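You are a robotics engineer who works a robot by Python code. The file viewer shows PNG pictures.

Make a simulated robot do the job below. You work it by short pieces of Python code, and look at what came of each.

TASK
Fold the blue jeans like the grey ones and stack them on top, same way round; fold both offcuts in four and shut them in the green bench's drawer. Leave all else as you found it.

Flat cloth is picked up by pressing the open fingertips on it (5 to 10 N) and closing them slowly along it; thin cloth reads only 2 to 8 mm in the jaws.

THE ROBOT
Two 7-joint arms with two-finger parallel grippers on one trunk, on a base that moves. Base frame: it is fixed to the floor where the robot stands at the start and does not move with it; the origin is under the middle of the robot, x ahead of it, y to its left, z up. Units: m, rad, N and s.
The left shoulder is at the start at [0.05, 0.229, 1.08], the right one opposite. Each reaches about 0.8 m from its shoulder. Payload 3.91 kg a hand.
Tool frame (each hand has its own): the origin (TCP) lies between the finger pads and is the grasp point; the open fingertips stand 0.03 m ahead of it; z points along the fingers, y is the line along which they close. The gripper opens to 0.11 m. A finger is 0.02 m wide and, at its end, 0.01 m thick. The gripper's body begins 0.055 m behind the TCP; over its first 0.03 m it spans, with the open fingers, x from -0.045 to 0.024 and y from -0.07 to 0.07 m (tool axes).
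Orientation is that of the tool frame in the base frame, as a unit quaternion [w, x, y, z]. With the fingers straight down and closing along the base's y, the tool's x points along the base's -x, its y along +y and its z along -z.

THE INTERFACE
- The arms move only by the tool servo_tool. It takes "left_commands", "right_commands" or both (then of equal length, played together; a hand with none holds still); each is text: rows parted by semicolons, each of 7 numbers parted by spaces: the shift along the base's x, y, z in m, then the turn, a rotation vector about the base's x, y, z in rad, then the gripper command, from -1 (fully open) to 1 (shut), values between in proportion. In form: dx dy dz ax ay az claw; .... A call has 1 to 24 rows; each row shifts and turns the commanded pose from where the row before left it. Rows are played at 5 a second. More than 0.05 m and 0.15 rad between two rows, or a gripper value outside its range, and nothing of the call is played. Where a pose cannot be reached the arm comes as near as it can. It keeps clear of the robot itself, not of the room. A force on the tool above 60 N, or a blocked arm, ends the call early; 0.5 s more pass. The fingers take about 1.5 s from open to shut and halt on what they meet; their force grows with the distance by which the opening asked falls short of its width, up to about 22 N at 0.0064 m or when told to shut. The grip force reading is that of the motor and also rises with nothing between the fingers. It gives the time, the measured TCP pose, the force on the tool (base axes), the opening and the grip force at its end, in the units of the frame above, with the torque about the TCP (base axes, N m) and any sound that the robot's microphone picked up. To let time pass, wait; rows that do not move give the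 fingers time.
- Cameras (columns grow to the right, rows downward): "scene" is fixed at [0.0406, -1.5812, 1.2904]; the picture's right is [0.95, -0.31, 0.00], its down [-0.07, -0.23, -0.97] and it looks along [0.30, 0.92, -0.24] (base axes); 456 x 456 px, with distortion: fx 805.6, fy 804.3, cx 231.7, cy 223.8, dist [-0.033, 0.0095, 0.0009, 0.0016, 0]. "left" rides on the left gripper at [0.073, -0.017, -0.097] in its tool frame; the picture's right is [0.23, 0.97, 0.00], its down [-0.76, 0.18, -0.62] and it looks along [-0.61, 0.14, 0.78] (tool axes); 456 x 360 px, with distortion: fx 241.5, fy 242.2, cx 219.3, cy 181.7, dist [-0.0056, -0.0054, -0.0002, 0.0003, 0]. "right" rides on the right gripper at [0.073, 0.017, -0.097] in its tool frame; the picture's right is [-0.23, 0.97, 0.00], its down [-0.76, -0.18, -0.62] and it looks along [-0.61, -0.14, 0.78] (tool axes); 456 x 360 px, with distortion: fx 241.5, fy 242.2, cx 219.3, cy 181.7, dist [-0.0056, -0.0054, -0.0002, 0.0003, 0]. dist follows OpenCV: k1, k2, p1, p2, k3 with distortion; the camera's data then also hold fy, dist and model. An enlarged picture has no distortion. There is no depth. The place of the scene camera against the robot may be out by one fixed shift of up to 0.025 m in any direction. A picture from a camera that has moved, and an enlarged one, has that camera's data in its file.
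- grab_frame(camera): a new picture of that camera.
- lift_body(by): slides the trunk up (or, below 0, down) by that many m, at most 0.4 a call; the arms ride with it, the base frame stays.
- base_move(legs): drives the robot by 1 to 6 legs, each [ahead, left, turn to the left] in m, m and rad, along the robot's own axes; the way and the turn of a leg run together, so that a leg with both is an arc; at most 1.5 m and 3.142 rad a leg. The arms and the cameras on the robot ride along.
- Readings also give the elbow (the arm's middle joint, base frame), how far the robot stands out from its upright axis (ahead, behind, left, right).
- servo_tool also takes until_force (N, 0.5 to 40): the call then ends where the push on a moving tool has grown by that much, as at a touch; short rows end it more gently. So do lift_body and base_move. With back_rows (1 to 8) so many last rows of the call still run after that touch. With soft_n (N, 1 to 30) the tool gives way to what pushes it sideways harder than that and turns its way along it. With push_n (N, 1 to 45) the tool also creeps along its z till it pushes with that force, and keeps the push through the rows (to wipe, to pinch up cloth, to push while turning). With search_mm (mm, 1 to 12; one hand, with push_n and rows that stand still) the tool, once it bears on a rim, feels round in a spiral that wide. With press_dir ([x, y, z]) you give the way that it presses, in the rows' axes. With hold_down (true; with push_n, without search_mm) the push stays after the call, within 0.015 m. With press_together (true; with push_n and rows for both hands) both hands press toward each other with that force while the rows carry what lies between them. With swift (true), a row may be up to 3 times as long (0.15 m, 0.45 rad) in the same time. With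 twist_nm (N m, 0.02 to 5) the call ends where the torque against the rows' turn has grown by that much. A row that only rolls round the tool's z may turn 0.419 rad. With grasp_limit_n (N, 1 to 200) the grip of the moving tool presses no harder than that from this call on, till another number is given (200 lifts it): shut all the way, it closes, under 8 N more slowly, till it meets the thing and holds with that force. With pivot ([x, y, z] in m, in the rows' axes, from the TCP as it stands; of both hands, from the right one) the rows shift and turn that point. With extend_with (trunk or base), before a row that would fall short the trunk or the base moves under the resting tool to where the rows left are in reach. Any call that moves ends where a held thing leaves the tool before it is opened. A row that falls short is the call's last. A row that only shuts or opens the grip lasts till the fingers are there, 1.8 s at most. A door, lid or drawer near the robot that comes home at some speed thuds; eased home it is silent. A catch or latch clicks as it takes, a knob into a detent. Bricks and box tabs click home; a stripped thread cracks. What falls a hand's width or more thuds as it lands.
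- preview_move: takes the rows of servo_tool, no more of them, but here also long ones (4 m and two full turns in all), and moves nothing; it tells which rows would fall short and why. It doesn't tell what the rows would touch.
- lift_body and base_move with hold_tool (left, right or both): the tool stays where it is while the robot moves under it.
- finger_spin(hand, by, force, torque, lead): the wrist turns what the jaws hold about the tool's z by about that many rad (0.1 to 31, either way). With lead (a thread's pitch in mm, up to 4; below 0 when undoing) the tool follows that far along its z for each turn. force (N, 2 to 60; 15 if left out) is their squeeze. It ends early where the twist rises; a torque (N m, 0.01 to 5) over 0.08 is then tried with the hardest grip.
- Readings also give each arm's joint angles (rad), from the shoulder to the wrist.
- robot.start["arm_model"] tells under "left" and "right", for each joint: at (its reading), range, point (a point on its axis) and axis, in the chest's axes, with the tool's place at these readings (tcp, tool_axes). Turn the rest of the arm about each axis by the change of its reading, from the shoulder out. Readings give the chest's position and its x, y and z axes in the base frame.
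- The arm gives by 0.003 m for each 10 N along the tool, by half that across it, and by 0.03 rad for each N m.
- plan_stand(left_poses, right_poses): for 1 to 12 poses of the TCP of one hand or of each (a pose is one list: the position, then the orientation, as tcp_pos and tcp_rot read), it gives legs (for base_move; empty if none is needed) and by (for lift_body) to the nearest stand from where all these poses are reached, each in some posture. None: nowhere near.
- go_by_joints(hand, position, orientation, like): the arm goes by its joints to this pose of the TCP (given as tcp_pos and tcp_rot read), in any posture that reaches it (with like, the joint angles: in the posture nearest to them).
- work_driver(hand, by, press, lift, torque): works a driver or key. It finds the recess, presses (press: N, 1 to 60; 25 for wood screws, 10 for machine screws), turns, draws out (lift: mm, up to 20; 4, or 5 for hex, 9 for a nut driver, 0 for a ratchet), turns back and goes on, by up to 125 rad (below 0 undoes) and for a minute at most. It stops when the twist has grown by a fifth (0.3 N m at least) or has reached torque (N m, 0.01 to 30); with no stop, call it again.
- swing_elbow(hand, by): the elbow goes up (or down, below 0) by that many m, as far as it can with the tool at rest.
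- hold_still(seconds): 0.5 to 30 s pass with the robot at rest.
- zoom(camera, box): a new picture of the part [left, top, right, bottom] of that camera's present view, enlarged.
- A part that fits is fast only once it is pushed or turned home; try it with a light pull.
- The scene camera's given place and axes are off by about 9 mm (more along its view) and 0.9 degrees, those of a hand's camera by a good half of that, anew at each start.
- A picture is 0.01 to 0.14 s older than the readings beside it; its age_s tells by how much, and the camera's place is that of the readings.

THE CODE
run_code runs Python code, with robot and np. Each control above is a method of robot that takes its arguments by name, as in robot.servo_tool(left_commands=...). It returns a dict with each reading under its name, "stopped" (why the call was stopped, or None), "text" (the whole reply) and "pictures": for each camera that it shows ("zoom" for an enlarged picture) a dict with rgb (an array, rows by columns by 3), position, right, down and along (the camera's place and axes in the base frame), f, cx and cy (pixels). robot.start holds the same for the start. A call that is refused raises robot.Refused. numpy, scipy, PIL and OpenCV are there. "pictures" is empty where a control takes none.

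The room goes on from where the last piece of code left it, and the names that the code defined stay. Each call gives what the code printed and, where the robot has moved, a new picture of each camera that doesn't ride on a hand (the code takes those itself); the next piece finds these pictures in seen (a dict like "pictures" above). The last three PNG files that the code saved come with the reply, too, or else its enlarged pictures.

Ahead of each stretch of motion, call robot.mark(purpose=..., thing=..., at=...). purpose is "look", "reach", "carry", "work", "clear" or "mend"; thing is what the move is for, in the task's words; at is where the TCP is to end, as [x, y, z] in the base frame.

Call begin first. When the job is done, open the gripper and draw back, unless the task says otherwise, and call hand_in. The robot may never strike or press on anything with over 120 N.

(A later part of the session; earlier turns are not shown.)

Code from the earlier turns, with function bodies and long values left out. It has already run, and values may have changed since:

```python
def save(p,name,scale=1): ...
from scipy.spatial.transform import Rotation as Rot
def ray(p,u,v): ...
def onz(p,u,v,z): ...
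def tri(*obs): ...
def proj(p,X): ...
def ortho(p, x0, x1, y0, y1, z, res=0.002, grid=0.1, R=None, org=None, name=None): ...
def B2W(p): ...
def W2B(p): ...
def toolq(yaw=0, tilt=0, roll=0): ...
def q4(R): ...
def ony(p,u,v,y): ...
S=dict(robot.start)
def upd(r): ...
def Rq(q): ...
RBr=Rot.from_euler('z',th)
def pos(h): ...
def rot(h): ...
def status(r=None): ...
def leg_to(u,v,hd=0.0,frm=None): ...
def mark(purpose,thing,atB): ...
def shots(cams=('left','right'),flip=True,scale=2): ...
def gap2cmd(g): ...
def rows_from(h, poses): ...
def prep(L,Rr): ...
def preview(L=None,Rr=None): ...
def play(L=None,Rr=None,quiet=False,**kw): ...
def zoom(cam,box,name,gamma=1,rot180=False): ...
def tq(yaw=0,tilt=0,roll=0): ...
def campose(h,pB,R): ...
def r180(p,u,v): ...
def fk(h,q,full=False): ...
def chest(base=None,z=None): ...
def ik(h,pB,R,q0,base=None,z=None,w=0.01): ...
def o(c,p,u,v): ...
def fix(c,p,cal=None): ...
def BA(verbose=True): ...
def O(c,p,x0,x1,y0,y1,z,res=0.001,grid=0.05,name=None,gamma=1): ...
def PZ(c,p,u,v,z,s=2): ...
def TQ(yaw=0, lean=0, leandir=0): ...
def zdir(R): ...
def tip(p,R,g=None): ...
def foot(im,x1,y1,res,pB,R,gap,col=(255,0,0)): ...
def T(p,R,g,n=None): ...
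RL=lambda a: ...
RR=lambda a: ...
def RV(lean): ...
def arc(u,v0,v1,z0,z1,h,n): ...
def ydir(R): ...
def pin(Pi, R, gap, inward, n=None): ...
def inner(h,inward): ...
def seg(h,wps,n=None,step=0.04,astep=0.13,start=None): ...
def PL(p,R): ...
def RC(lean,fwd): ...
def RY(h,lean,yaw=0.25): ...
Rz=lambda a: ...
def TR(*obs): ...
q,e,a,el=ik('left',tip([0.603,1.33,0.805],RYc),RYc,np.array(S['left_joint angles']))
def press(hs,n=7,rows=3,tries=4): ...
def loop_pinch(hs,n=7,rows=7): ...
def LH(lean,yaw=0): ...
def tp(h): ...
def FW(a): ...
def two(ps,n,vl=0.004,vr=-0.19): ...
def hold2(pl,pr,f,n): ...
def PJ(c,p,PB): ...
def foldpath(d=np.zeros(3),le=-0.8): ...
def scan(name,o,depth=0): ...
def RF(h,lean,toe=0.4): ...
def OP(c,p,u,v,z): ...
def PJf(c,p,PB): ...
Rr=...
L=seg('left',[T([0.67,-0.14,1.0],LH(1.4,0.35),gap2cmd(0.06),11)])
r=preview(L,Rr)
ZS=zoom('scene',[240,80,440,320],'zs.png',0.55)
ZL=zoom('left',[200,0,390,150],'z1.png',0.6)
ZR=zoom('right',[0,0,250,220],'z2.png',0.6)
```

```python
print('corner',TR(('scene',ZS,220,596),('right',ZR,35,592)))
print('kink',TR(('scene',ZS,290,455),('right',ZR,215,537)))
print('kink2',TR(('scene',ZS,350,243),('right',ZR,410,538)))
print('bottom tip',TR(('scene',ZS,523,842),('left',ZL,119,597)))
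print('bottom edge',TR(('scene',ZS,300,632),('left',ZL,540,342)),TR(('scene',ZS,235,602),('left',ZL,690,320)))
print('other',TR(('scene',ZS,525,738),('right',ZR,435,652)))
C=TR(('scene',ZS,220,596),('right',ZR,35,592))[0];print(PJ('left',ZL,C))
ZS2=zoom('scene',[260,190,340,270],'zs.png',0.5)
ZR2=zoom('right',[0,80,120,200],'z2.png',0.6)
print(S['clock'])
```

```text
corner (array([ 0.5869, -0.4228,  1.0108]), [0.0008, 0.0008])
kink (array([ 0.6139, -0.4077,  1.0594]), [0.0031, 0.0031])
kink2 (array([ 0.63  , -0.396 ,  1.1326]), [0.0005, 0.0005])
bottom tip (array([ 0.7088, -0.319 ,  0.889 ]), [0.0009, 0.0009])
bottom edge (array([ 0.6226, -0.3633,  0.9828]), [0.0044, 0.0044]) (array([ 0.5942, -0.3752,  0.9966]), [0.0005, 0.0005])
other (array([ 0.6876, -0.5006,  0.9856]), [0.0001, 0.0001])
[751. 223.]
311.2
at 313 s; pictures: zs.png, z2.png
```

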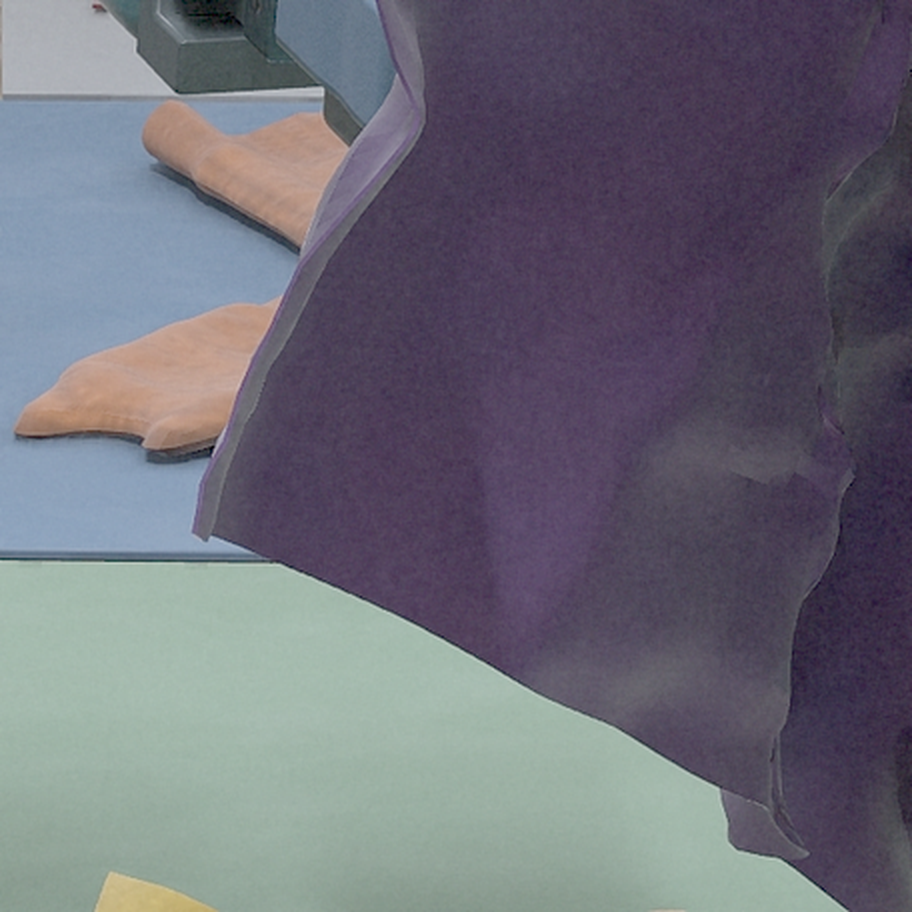

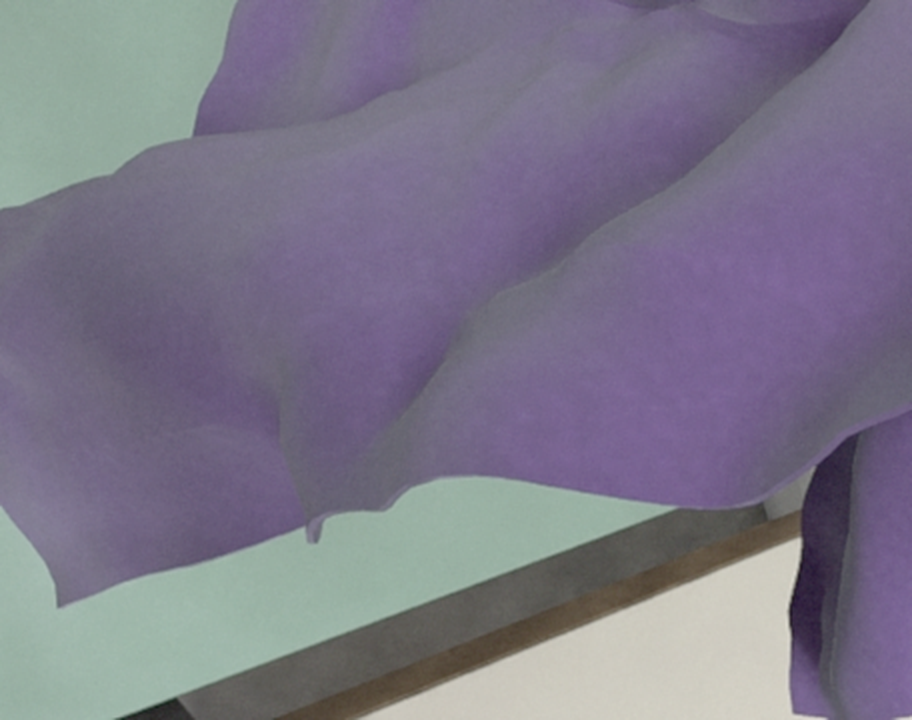

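```python
mark('reach','purple offcut',[0.57,-0.17,0.975])
Rr=seg('right',[T([0.685,-0.41,1.14],RF('right',0.15,-0.85),1,13),(None,None,None,2)])
L=seg('left',[T([0.585,-0.19,0.975],LH(1.5,0.6),gap2cmd(0.06),13)])
r=preview(L,Rr)
if 'every row' in r['text']:
    play(L,Rr)
```

```text
every row is in reach
stopped: None | t 317.3 | extra: ["left joints allow a turn about the tool's z of: [3.84, -3.491]", "right joints allow a turn about the tool's z of: [3.142, -3.142]", 'stops so far: 2']
left pos [ 0.5683 -0.1648  0.977 ] z [ 0.56 -0.83 -0.07] y [-0.83 -0.56  0.01] F [-0.1 -0.4  0.4] gap 0.0595 gf 0.1 q [-0.04  0.92 -0.13  2.43 -1.7   0.5  -0.4 ]
right pos [ 0.6821 -0.4066  1.1698] z [ 0.11 -0.11 -0.99] y [ 0.65 -0.74  0.16] F [ 0.2 -1.  -1. ] gap 0.0018 gf 22.2 q [ 2.31  0.3  -1.86  1.2  -1.06  1.81  0.12]
base [ 0.191  -0.2996] 0.001 chest z 1.0807 out [0.58, 0.3, 0.55, 0.38]
at 317 s; pictures: scene
```

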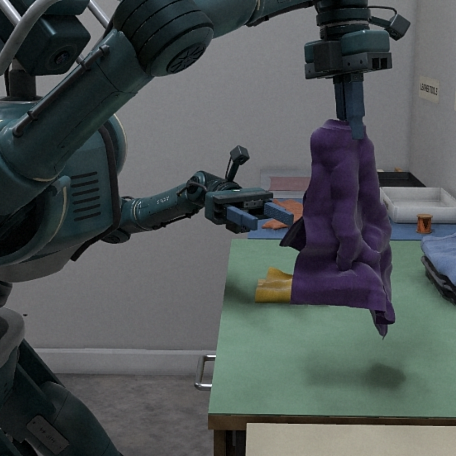

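```python
p=shots();PD_=p
ZS=zoom('scene',[230,110,450,350],'zs.png',0.55)
```

```text
at 319 s; pictures: left.png, right.png, zs.png
```

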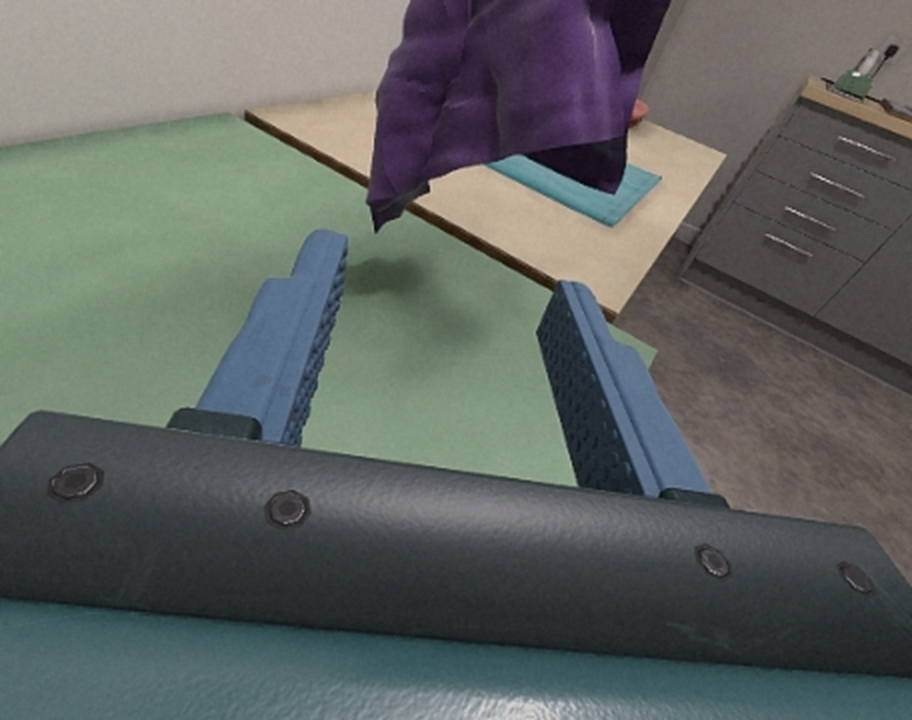

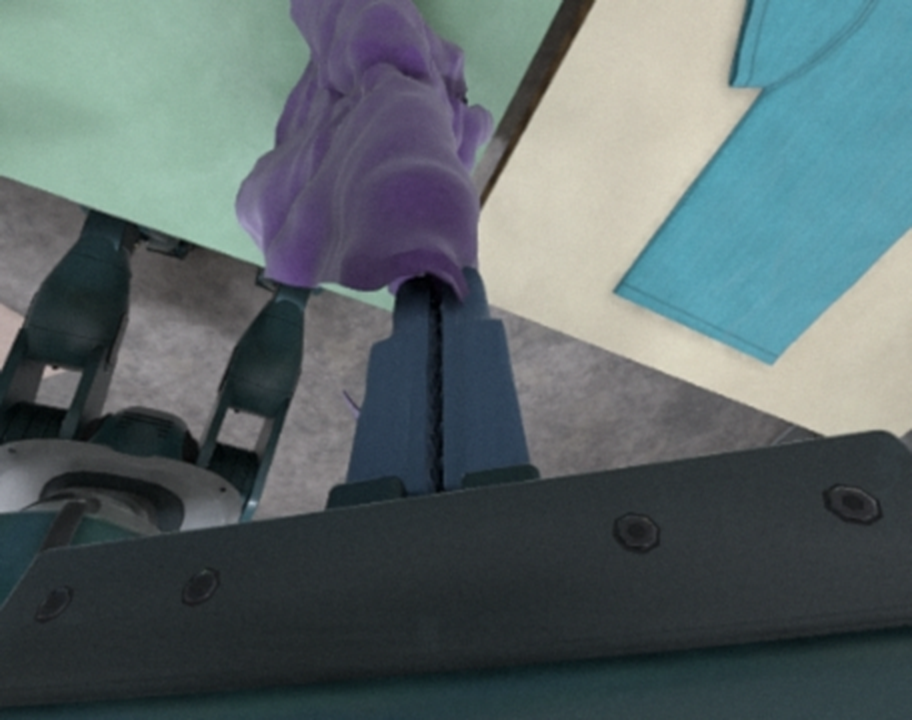

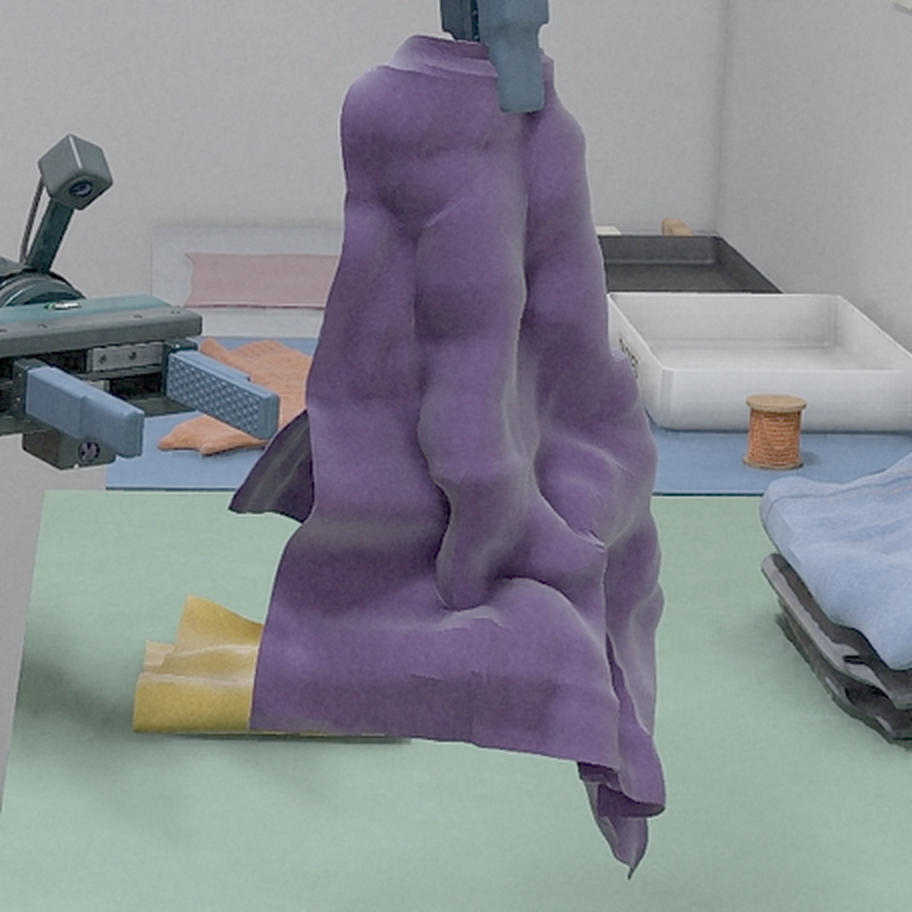

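```python
ZS=zoom('scene',[260,190,340,270],'zs.png',0.5)
ZL=zoom('left',[230,0,360,105],'z1.png',0.5)
ZR=zoom('right',[100,60,220,180],'z2.png',0.6)
```

```text
at 319 s; pictures: zs.png, z1.png, z2.png
```

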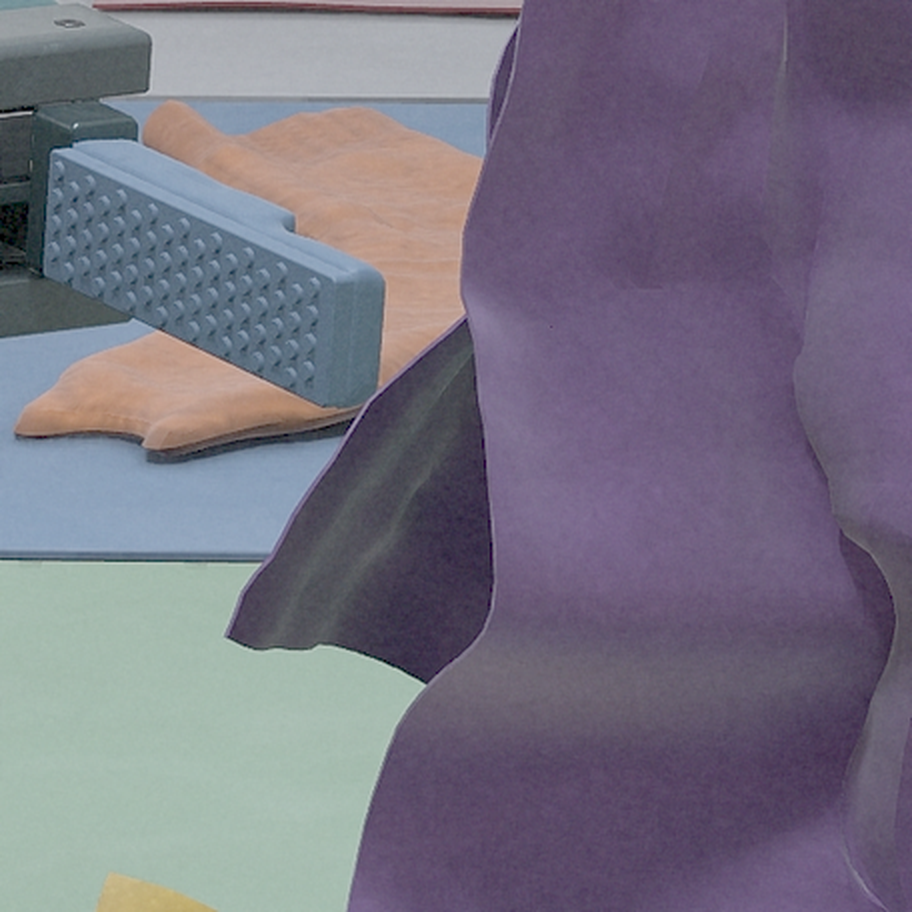

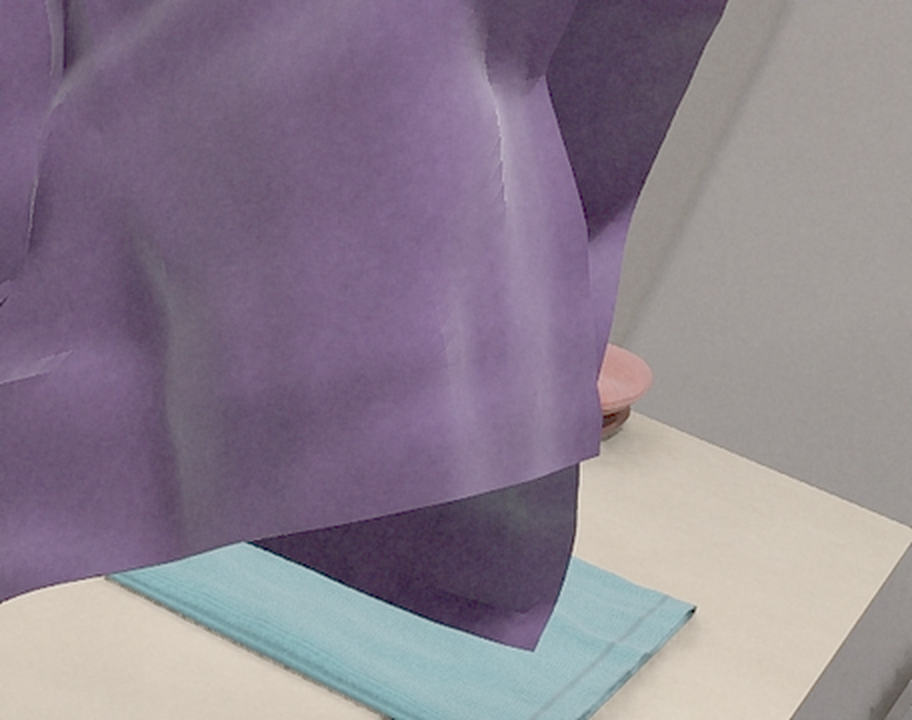

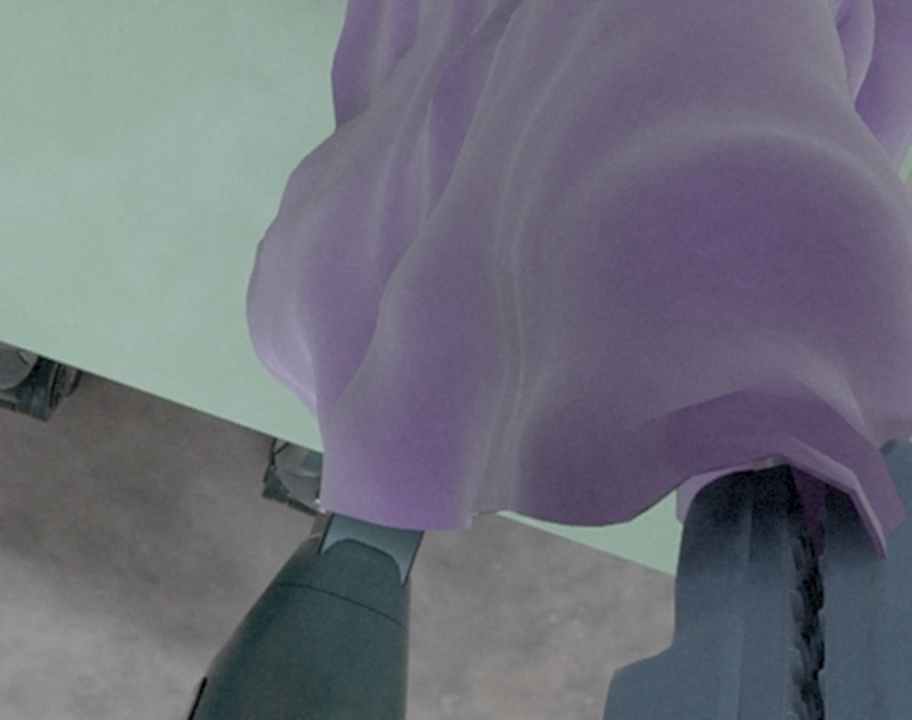

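```python
def curve_match(c1,p1,px,c2,p2,poly):
    best=None
    poly=np.array(poly,float)
    for a,b in zip(poly[:-1],poly[1:]):
        for t in np.linspace(0,1,30):
            q=a+(b-a)*t;X,e=TR((c1,p1,*px),(c2,p2,*q))
            if best is None or e[0]<best[1]: best=(X,e[0],q.round())
    return best
C,e=TR(('scene',ZS,226,636),('left',ZL,598,456));print('corner',C,e)
topL=[(598,456),(596,380),(590,240),(575,180),(548,80)]
botL=[(598,456),(480,493),(350,520),(240,543)]
for px in [(243,592),(290,520),(365,405),(465,318)]: print('top',curve_match('scene',ZS,px,'left',ZL,topL))
for px in [(270,649),(320,646),(380,659),(425,683)]: print('bot',curve_match('scene',ZS,px,'left',ZL,botL))
print(PJ('scene',ZS,inner('left',[1,0,0])),inner('left',[1,0,0]))
print(PJ('right',ZR,C))
```

```text
corner [ 0.5904 -0.3852  0.9883] [0.0008, 0.0008]
top (array([ 0.5929, -0.3845,  0.994 ]), 0.0001, array([597., 411.]))
top (array([ 0.5984, -0.3849,  1.0033]), 0.0001, array([594., 337.]))
top (array([ 0.6069, -0.383 ,  1.0173]), 0.0001, array([585., 221.]))
top (array([ 0.6185, -0.3849,  1.0287]), 0.0001, array([556., 111.]))
bot (array([ 0.5967, -0.3713,  0.9835]), 0.0, array([521., 480.]))
bot (array([ 0.6032, -0.3562,  0.9801]), 0.0, array([444., 500.]))
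bot (array([ 0.611 , -0.3466,  0.9761]), 0.0, array([368., 516.]))
bot (array([ 0.6167, -0.3448,  0.9727]), 0.0, array([323., 526.]))
[346. 358.] [ 0.6097 -0.1729  0.9746]
[399. 490.]
at 319 s; pictures: none, as the robot has not moved
```

```python
def ZY(z,y):
    z=np.array(z,float);z/=np.linalg.norm(z);y=np.array(y,float);y-=z*(y@z);y/=np.linalg.norm(y)
    return RBr*Rot.from_matrix(np.stack([np.cross(y,z),y,z],1))
print((ZY(zdir(rot('left')),ydir(rot('left')))*rot('left').inv()).magnitude())
mark('reach','purple offcut',[0.61,-0.255,0.985])
Rn=Rz(-1.55)*rot('right')
Rr=seg('right',[T([0.685,-0.41,1.14],Rn,1,12),(None,None,None,2)])
Rl=ZY([0.871,-0.49,0],[-0.444,-0.789,-0.41])
L=seg('left',[T([0.635,-0.268,0.985],Rl,gap2cmd(0.055),13)])
r=preview(L,Rr)
if 'every row' in r['text']:
    play(L,Rr)
```

```text
2.830524433501838e-16
left hand would fall short: row 12, 13 (row 12: the arm would meet the robot's body; short by 0.005 m and 0.035 rad; another posture of the arm reaches the last pose; with extend_with the robot looks for a place from which the rows are in reach)
at 319 s; pictures: scene
```

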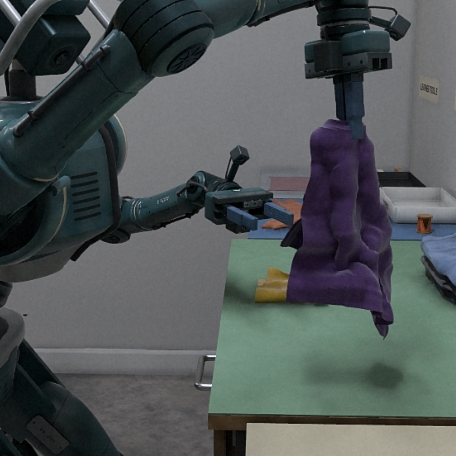

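```python
p=shots();PE_=p
ZS=zoom('scene',[230,110,450,350],'zs.png',0.55)
```

```text
at 319 s; pictures: left.png, right.png, zs.png
```

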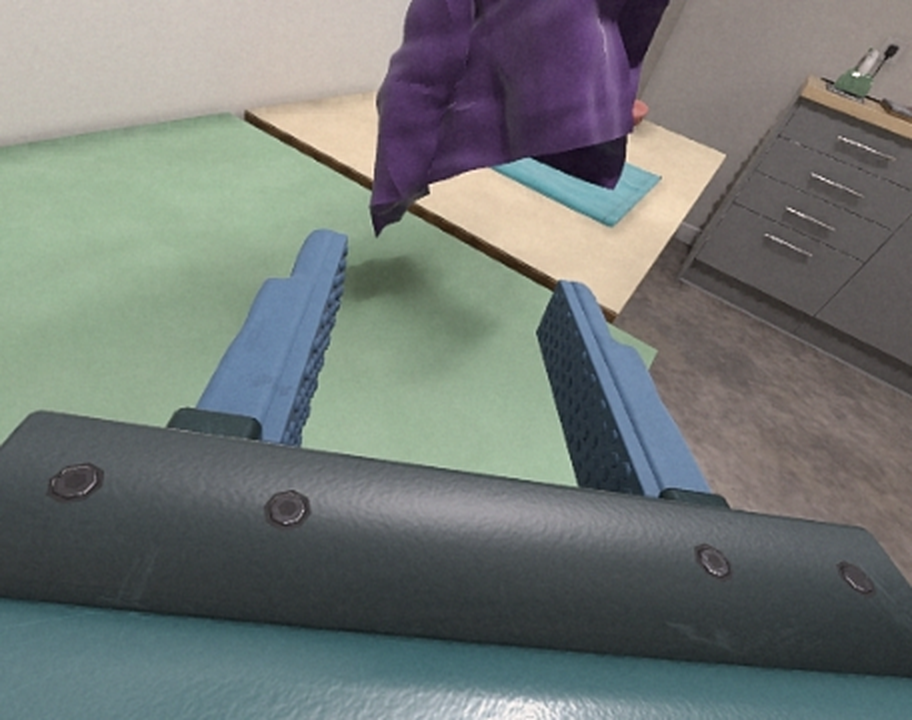

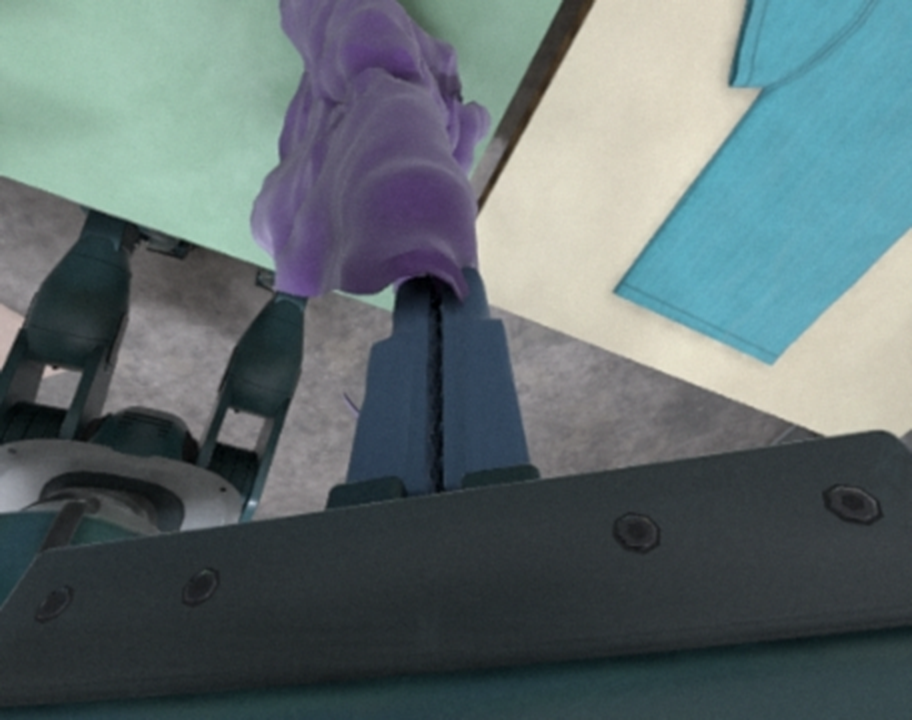

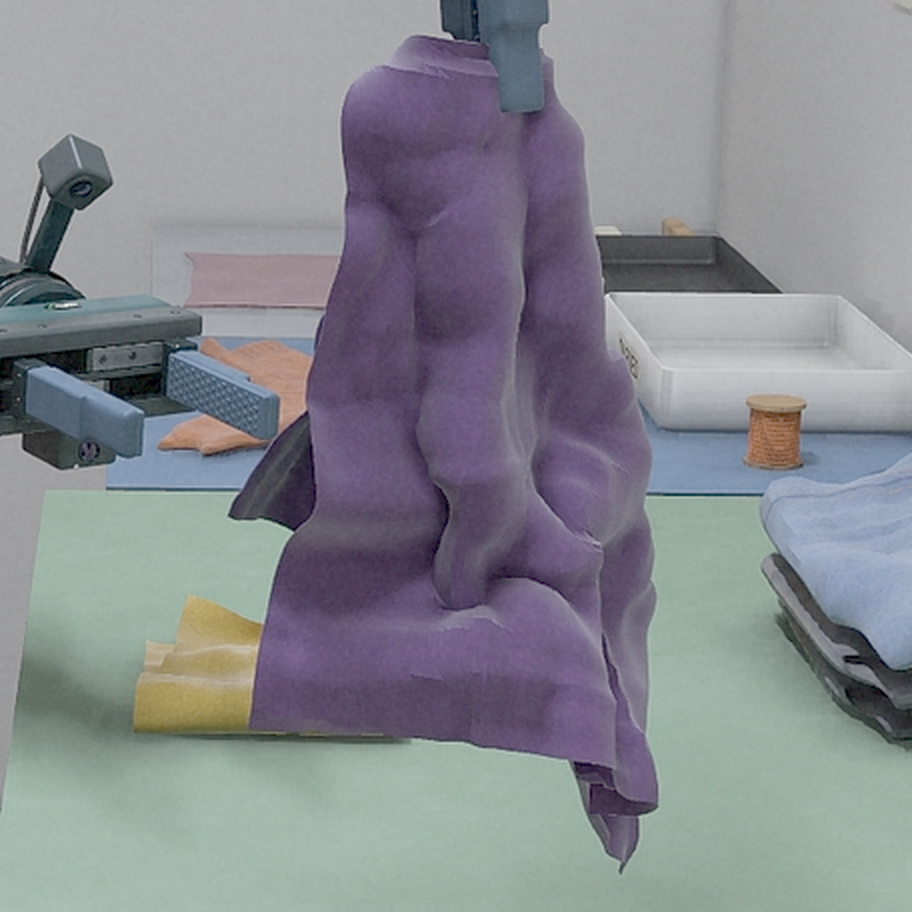

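```python
mark('reach','purple offcut',[0.66,-0.225,0.985])
Rn=Rz(-1.8)*rot('right')
Rr=seg('right',[T([0.70,-0.39,1.14],Rn,1,14),(None,None,None,2)])
Rl=ZY([0.72,-0.695,0],[-0.625,-0.655,-0.41])
L=seg('left',[T([0.68,-0.243,0.983],Rl,gap2cmd(0.055),15)])
r=preview(L,Rr)
if 'every row' in r['text']:
    play(L,Rr)
    import time;time.sleep(2.0)
    p=shots();PE_=p
    ZS=zoom('scene',[230,110,450,350],'zs.png',0.55)
```

```text
every row is in reach
stopped: None | t 322.9 | extra: ["left joints allow a turn about the tool's z of: [3.142, -1.745]", "right joints allow a turn about the tool's z of: [1.396, -4.712]", 'stops so far: 2']
left pos [ 0.6572 -0.2226  0.9829] z [ 0.72 -0.69  0.  ] y [-0.63 -0.66 -0.41] F [-0.6 -0.2  0.2] gap 0.0565 gf 0.1 q [ 0.28  0.51 -0.41  2.24 -2.44  0.61 -0.41]
right pos [ 0.7032 -0.3882  1.1696] z [-0.13 -0.07 -0.99] y [-0.87 -0.47  0.15] F [-0.9 -0.2 -0.4] gap 0.0018 gf 22.2 q [ 2.26  0.05 -2.09  0.73 -0.76  1.96  1.68]
base [ 0.191  -0.2996] 0.001 chest z 1.0805 out [0.6, 0.3, 0.44, 0.3]
at 326 s; pictures: scene, left.png, right.png, zs.png
```

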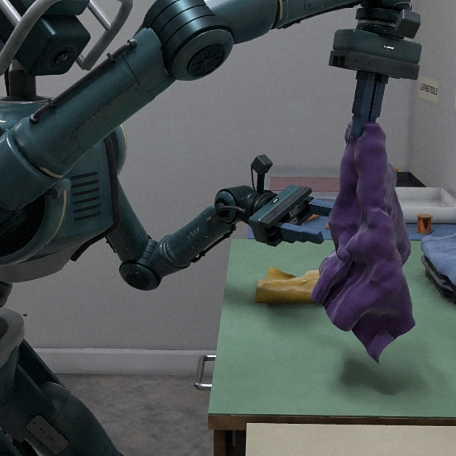

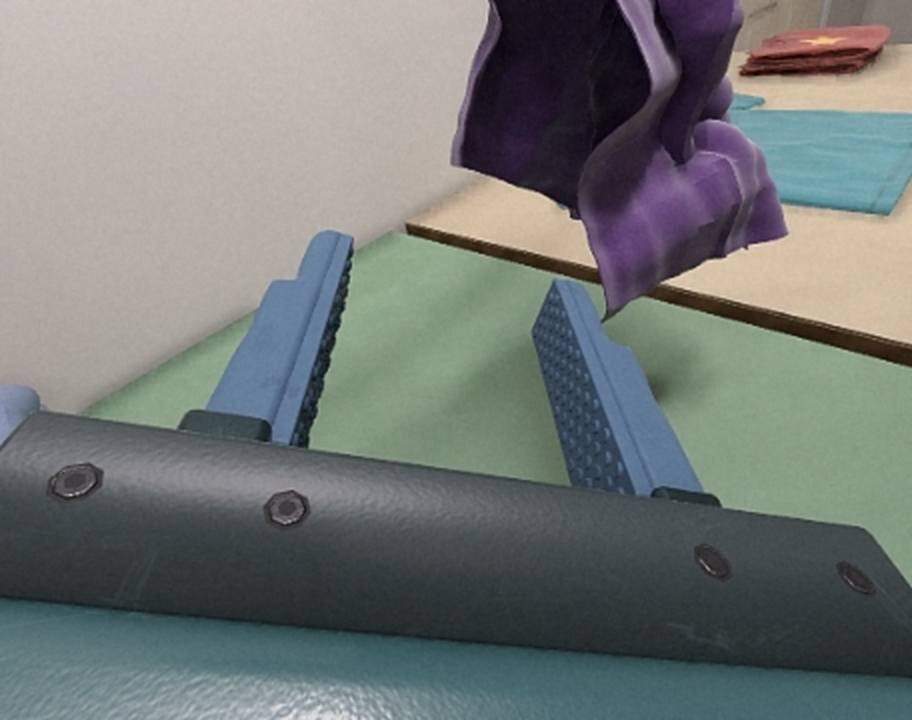

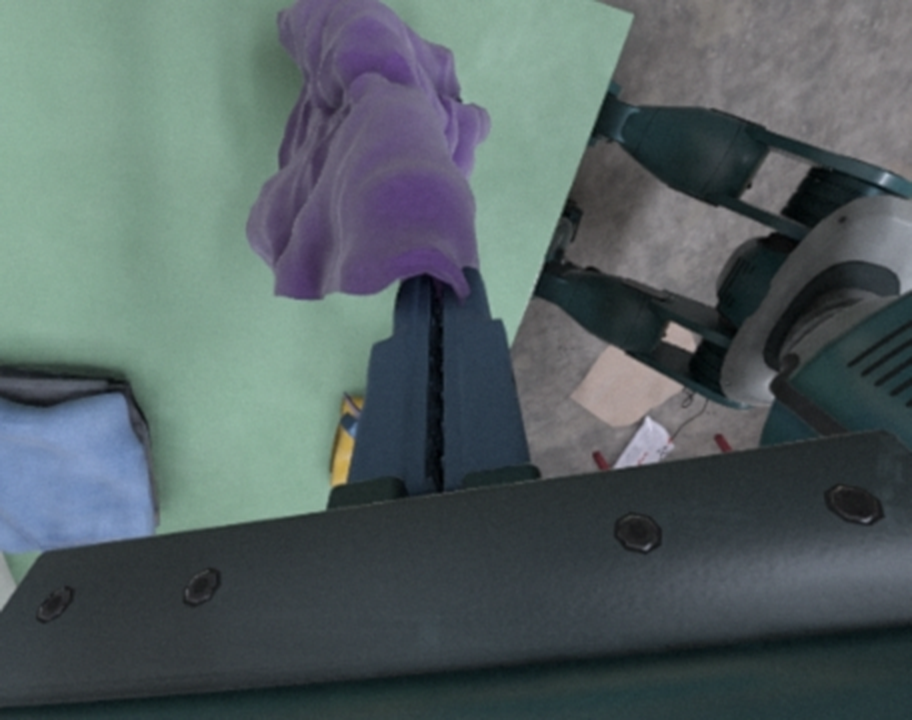

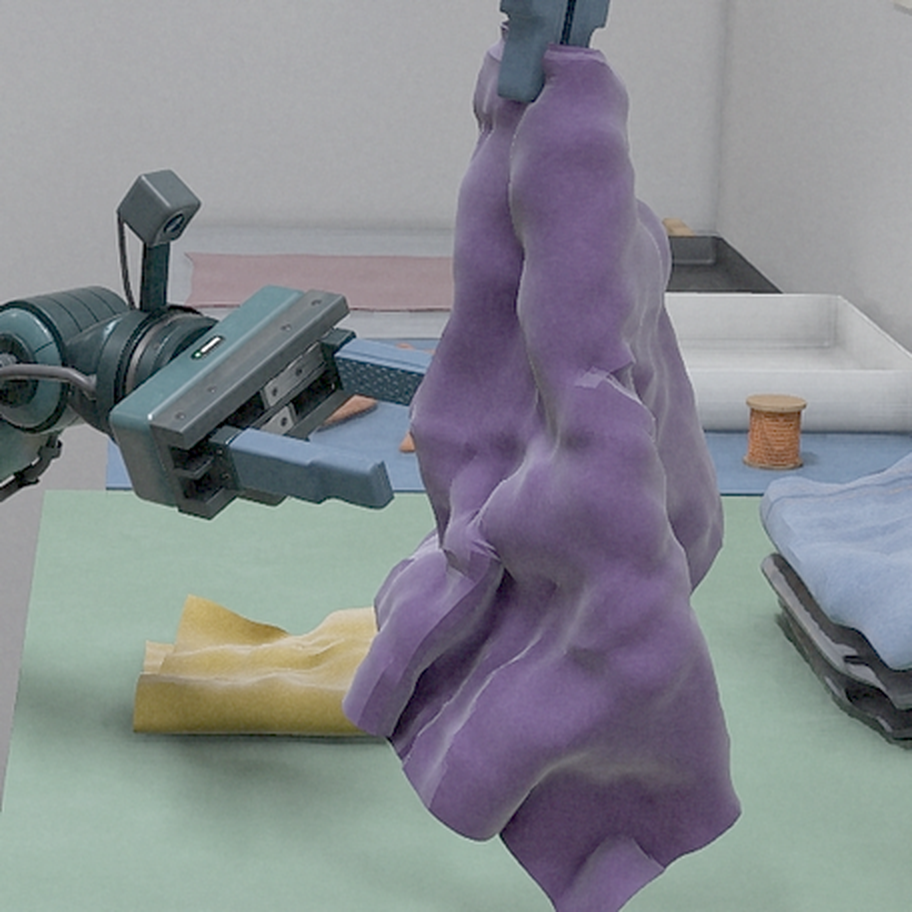

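```python
def ray(c,p,px,py):
    a=PZ(c,p,px,py,0.9);o=W2B(fix(c,p)['position']);d=a-o;d/=np.linalg.norm(d)
    if B2W(d)@np.array(p['along'])<0: d=-d
    return o,d
Cp=np.array([0.70,-0.39,1.14])+Rz(-1.8).apply(np.array([0.5904,-0.3852,0.9865])-[0.685,-0.41,1.14])
def corner_px(p):
    im=p['rgb'].astype(int);m=(im[:,:,1]<im[:,:,0]-6)&(im[:,:,2]>im[:,:,1]+8)
    m[110:]=False;m[:, :150]=False;m[:,280:]=False
    ys,xs=np.nonzero(m);k=np.argmax(ys*0.5-xs);return xs[k]*2+0.5,ys[k]*2+0.5
for i in range(6):
    q=robot.grab_frame(camera='left')['pictures']['left'];px=corner_px(q);o,d=ray('left',q,*px);t=(Cp-o)@d
    print(px,o+t*d,Cp);time.sleep(0.2)
ZL=zoom('left',[170,0,330,130],'z1.png',0.5)
print(PJ('left',q,tp('left')),PJ('left',q,inner('left',[1,0,0])),PJ('left',q,inner('left',[-1,0,0])))
```

```text
Traceback (most recent call last):
  File "code138", line 11, in <module>
    q=robot.grab_frame(camera='left')['pictures']['left'];px=corner_px(q);o,d=ray('left',q,*px);t=(Cp-o)@d
                                                                              ~~~^^^^^^^^^^^^^^
  File "code138", line 2, in ray
    a=PZ(c,p,px,py,0.9);o=W2B(fix(c,p)['position']);d=a-o;d/=np.linalg.norm(d)
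  File "code17", line 6, in PZ
    def PZ(c,p,u,v,z,s=2): return W2B(onz(fix(c,p),(u+0.5)/s-0.5,(v+0.5)/s-0.5,z))
                                      ~~~^^^^^^^^^^^^^^^^^^^^^^^^^^^^^^^^^^^^^^^^
  File "code3", line 12, in onz
    o,d=ray(p,u,v); return o+d*(z-o[2])/d[2]
        ~~~^^^^^^^
TypeError: ray() missing 1 required positional argument: 'py'
at 327 s; pictures: none, as the robot has not moved
```

```python
import linecache,re
src=''.join(linecache.getlines('code3'))
m=re.search(r'def ray\(.*?(?=\ndef )',src,re.S);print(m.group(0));exec(m.group(0))
def rayB(c,p,px,py):
    o,d=ray(fix(c,p),(px+0.5)/2-0.5,(py+0.5)/2-0.5);d=W2B(d);return W2B(o),d/np.linalg.norm(d)
for i in range(6):
    q=robot.grab_frame(camera='left')['pictures']['left'];px=corner_px(q);o,d=rayB('left',q,*px);t=(Cp-o)@d
    print(px,o+t*d,Cp);time.sleep(0.2)
ZL=zoom('left',[170,0,330,130],'z1.png',0.5)
print(PJ('left',q,tp('left')),PJ('left',q,inner('left',[1,0,0])),PJ('left',q,inner('left',[-1,0,0])))
```

```text
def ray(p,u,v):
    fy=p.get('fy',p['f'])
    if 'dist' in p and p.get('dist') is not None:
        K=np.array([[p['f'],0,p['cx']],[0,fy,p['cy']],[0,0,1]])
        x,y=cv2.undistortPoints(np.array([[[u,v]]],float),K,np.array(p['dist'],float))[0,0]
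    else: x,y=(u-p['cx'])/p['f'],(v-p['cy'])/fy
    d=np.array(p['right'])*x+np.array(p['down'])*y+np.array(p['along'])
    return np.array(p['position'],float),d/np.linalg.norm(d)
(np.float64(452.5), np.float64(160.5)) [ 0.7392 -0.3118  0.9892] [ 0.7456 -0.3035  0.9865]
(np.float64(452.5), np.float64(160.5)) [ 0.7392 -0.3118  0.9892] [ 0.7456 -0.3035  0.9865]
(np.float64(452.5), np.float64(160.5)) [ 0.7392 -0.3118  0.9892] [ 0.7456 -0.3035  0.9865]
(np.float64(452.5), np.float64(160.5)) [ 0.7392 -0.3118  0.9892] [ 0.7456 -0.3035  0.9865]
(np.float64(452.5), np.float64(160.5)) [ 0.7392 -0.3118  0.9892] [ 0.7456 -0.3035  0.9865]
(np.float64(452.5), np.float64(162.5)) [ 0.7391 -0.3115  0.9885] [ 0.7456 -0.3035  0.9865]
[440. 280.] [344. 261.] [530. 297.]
at 327 s; pictures: z1.png
```

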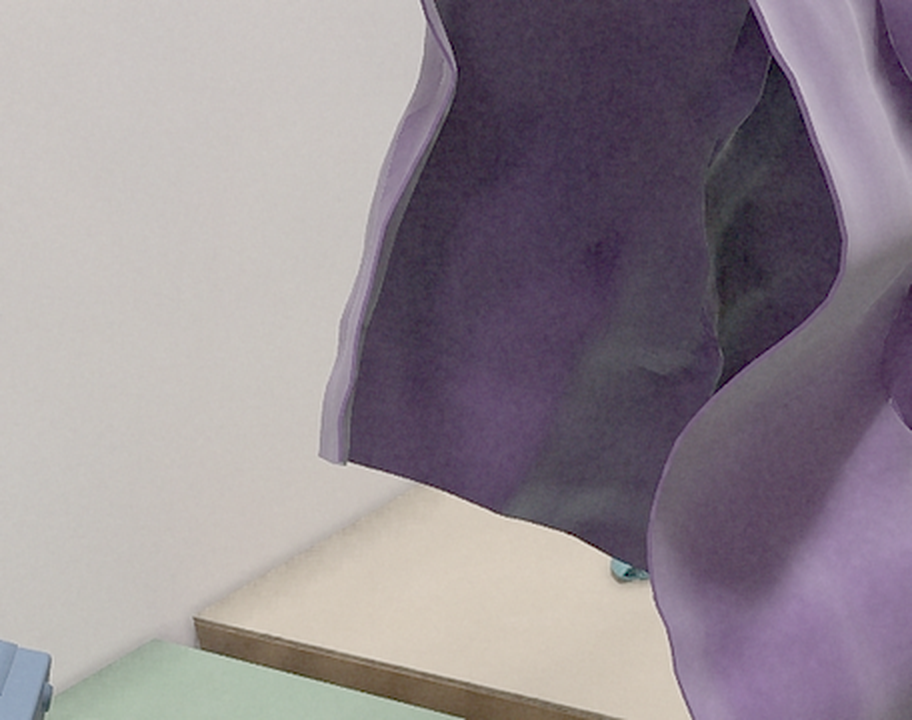

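```python
qa=q;pxa=px
dl=np.array([0.72,-0.695,0])
C=np.array([0.741,-0.309,0.988])
mark('reach','purple offcut',C-0.05*dl)
L=seg('left',[T(C-0.022*dl+[-0.002,-0.002,0.005],Rl,gap2cmd(0.045),4)])
play(L,None)
p=shots(['left']);qb=p['left']
ZL2=zoom('left',[150,40,310,170],'z1.png',0.5)
```

```text
stopped: None | t 328.0 | extra: ["left joints allow a turn about the tool's z of: [3.142, -1.222]", 'stops so far: 2']
left pos [ 0.702  -0.2745  0.9934] z [ 0.72 -0.69 -0.  ] y [-0.63 -0.65 -0.41] F [-0.4 -0.3  0. ] gap 0.0445 gf 0.1 q [ 0.45  0.32 -0.5   2.06 -2.53  0.67 -0.42]
right pos [ 0.7033 -0.3882  1.1697] z [-0.13 -0.07 -0.99] y [-0.87 -0.47  0.15] F [-0.6 -0.1 -0.6] gap 0.0018 gf 22.2 q [ 2.26  0.05 -2.09  0.73 -0.76  1.96  1.67]
base [ 0.191  -0.2996] 0.001 chest z 1.0805 out [0.6, 0.3, 0.38, 0.3]
at 328 s; pictures: scene, left.png, z1.png
```

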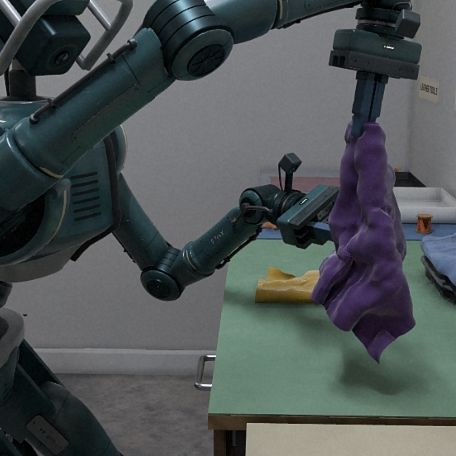

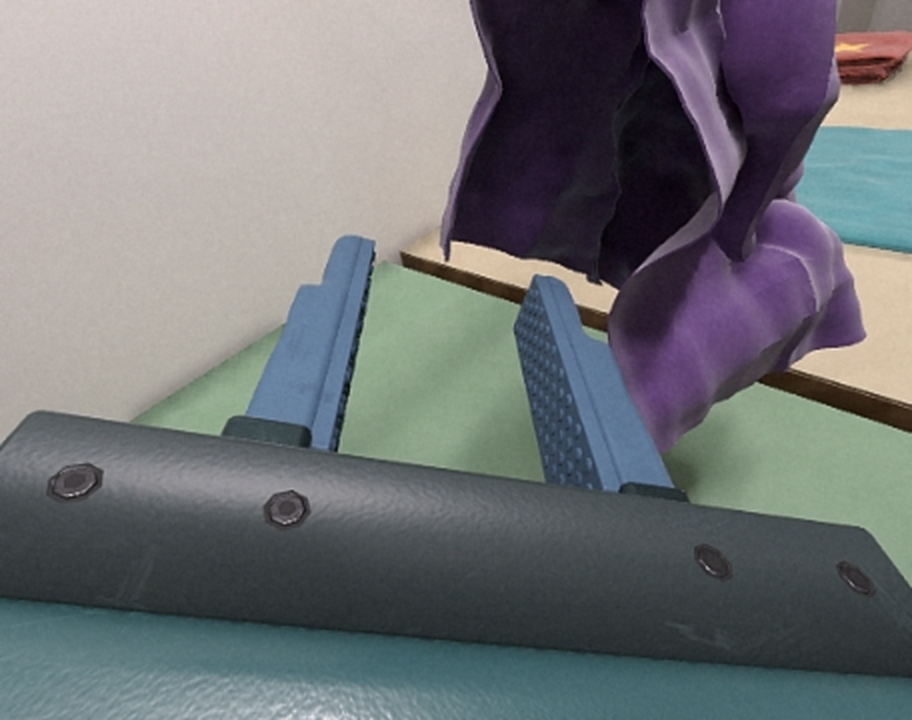

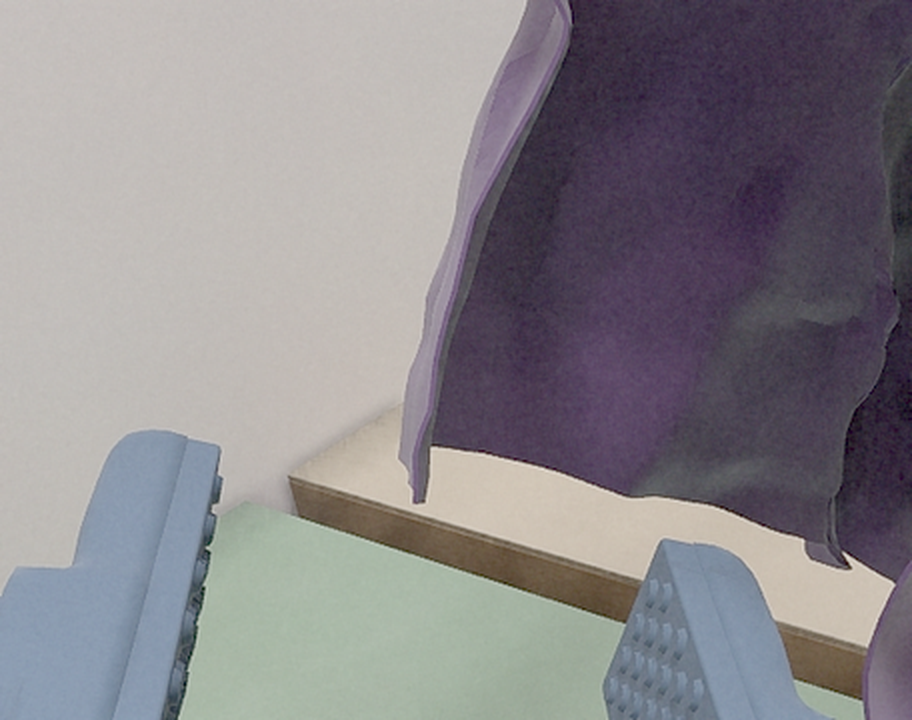

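```python
C,e=TR(('left',ZL,345,464),('left',ZL2,423,502));print(C,e)
Ml=np.stack([np.cross(ydir(Rl),zdir(Rl)),ydir(Rl),zdir(Rl)],1)
print('in tool axes from tip',Ml.T@(C-tp('left')))
# where the finger's own top corners triangulate, as a check of the camera
for s_,px in ((1,(220,447)),(-1,(663,540))):
    P=inner('left',[s_,0,0])+0.01*Ml[:,0];print(PJ('left',ZL2,P),px)
```

```text
[ 0.7395 -0.3143  0.9855] [0.0013, 0.0013]
in tool axes from tip [-0.006   0.0056  0.0247]
[206. 423.] (220, 447)
[628. 510.] (663, 540)
at 328 s; pictures: none, as the robot has not moved
```

```python
Pt=tp('left')+Ml@np.array([0.002,0.002,0.046])
mark('reach','purple offcut',tip(Pt,Rl))
L=seg('left',[T(Pt,Rl,gap2cmd(0.034),4),(None,None,gap2cmd(0.012),2),(None,None,1,1),(None,None,1,1)])
play(L,None)
p=shots()
ZL2=zoom('left',[150,40,310,170],'z1.png',0.5)
```

```text
stopped: None | t 330.7 | extra: ["left joints allow a turn about the tool's z of: [3.142, -1.047]", 'stops so far: 2']
left pos [ 0.733  -0.3082  0.9941] z [ 0.72 -0.69  0.  ] y [-0.63 -0.66 -0.41] F [-0.5 -0.2  0.2] gap 0.0018 gf 22.3 q [ 0.55  0.22 -0.56  1.9  -2.57  0.63 -0.42]
right pos [ 0.7033 -0.3883  1.1697] z [-0.13 -0.07 -0.99] y [-0.87 -0.47  0.15] F [-0.5  0.   0.2] gap 0.0018 gf 21.9 q [ 2.26  0.05 -2.09  0.73 -0.76  1.97  1.67]
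base [ 0.191  -0.2996] 0.001 chest z 1.0799 out [0.6, 0.3, 0.35, 0.3]
at 331 s; pictures: scene, left.png, right.png, z1.png
```

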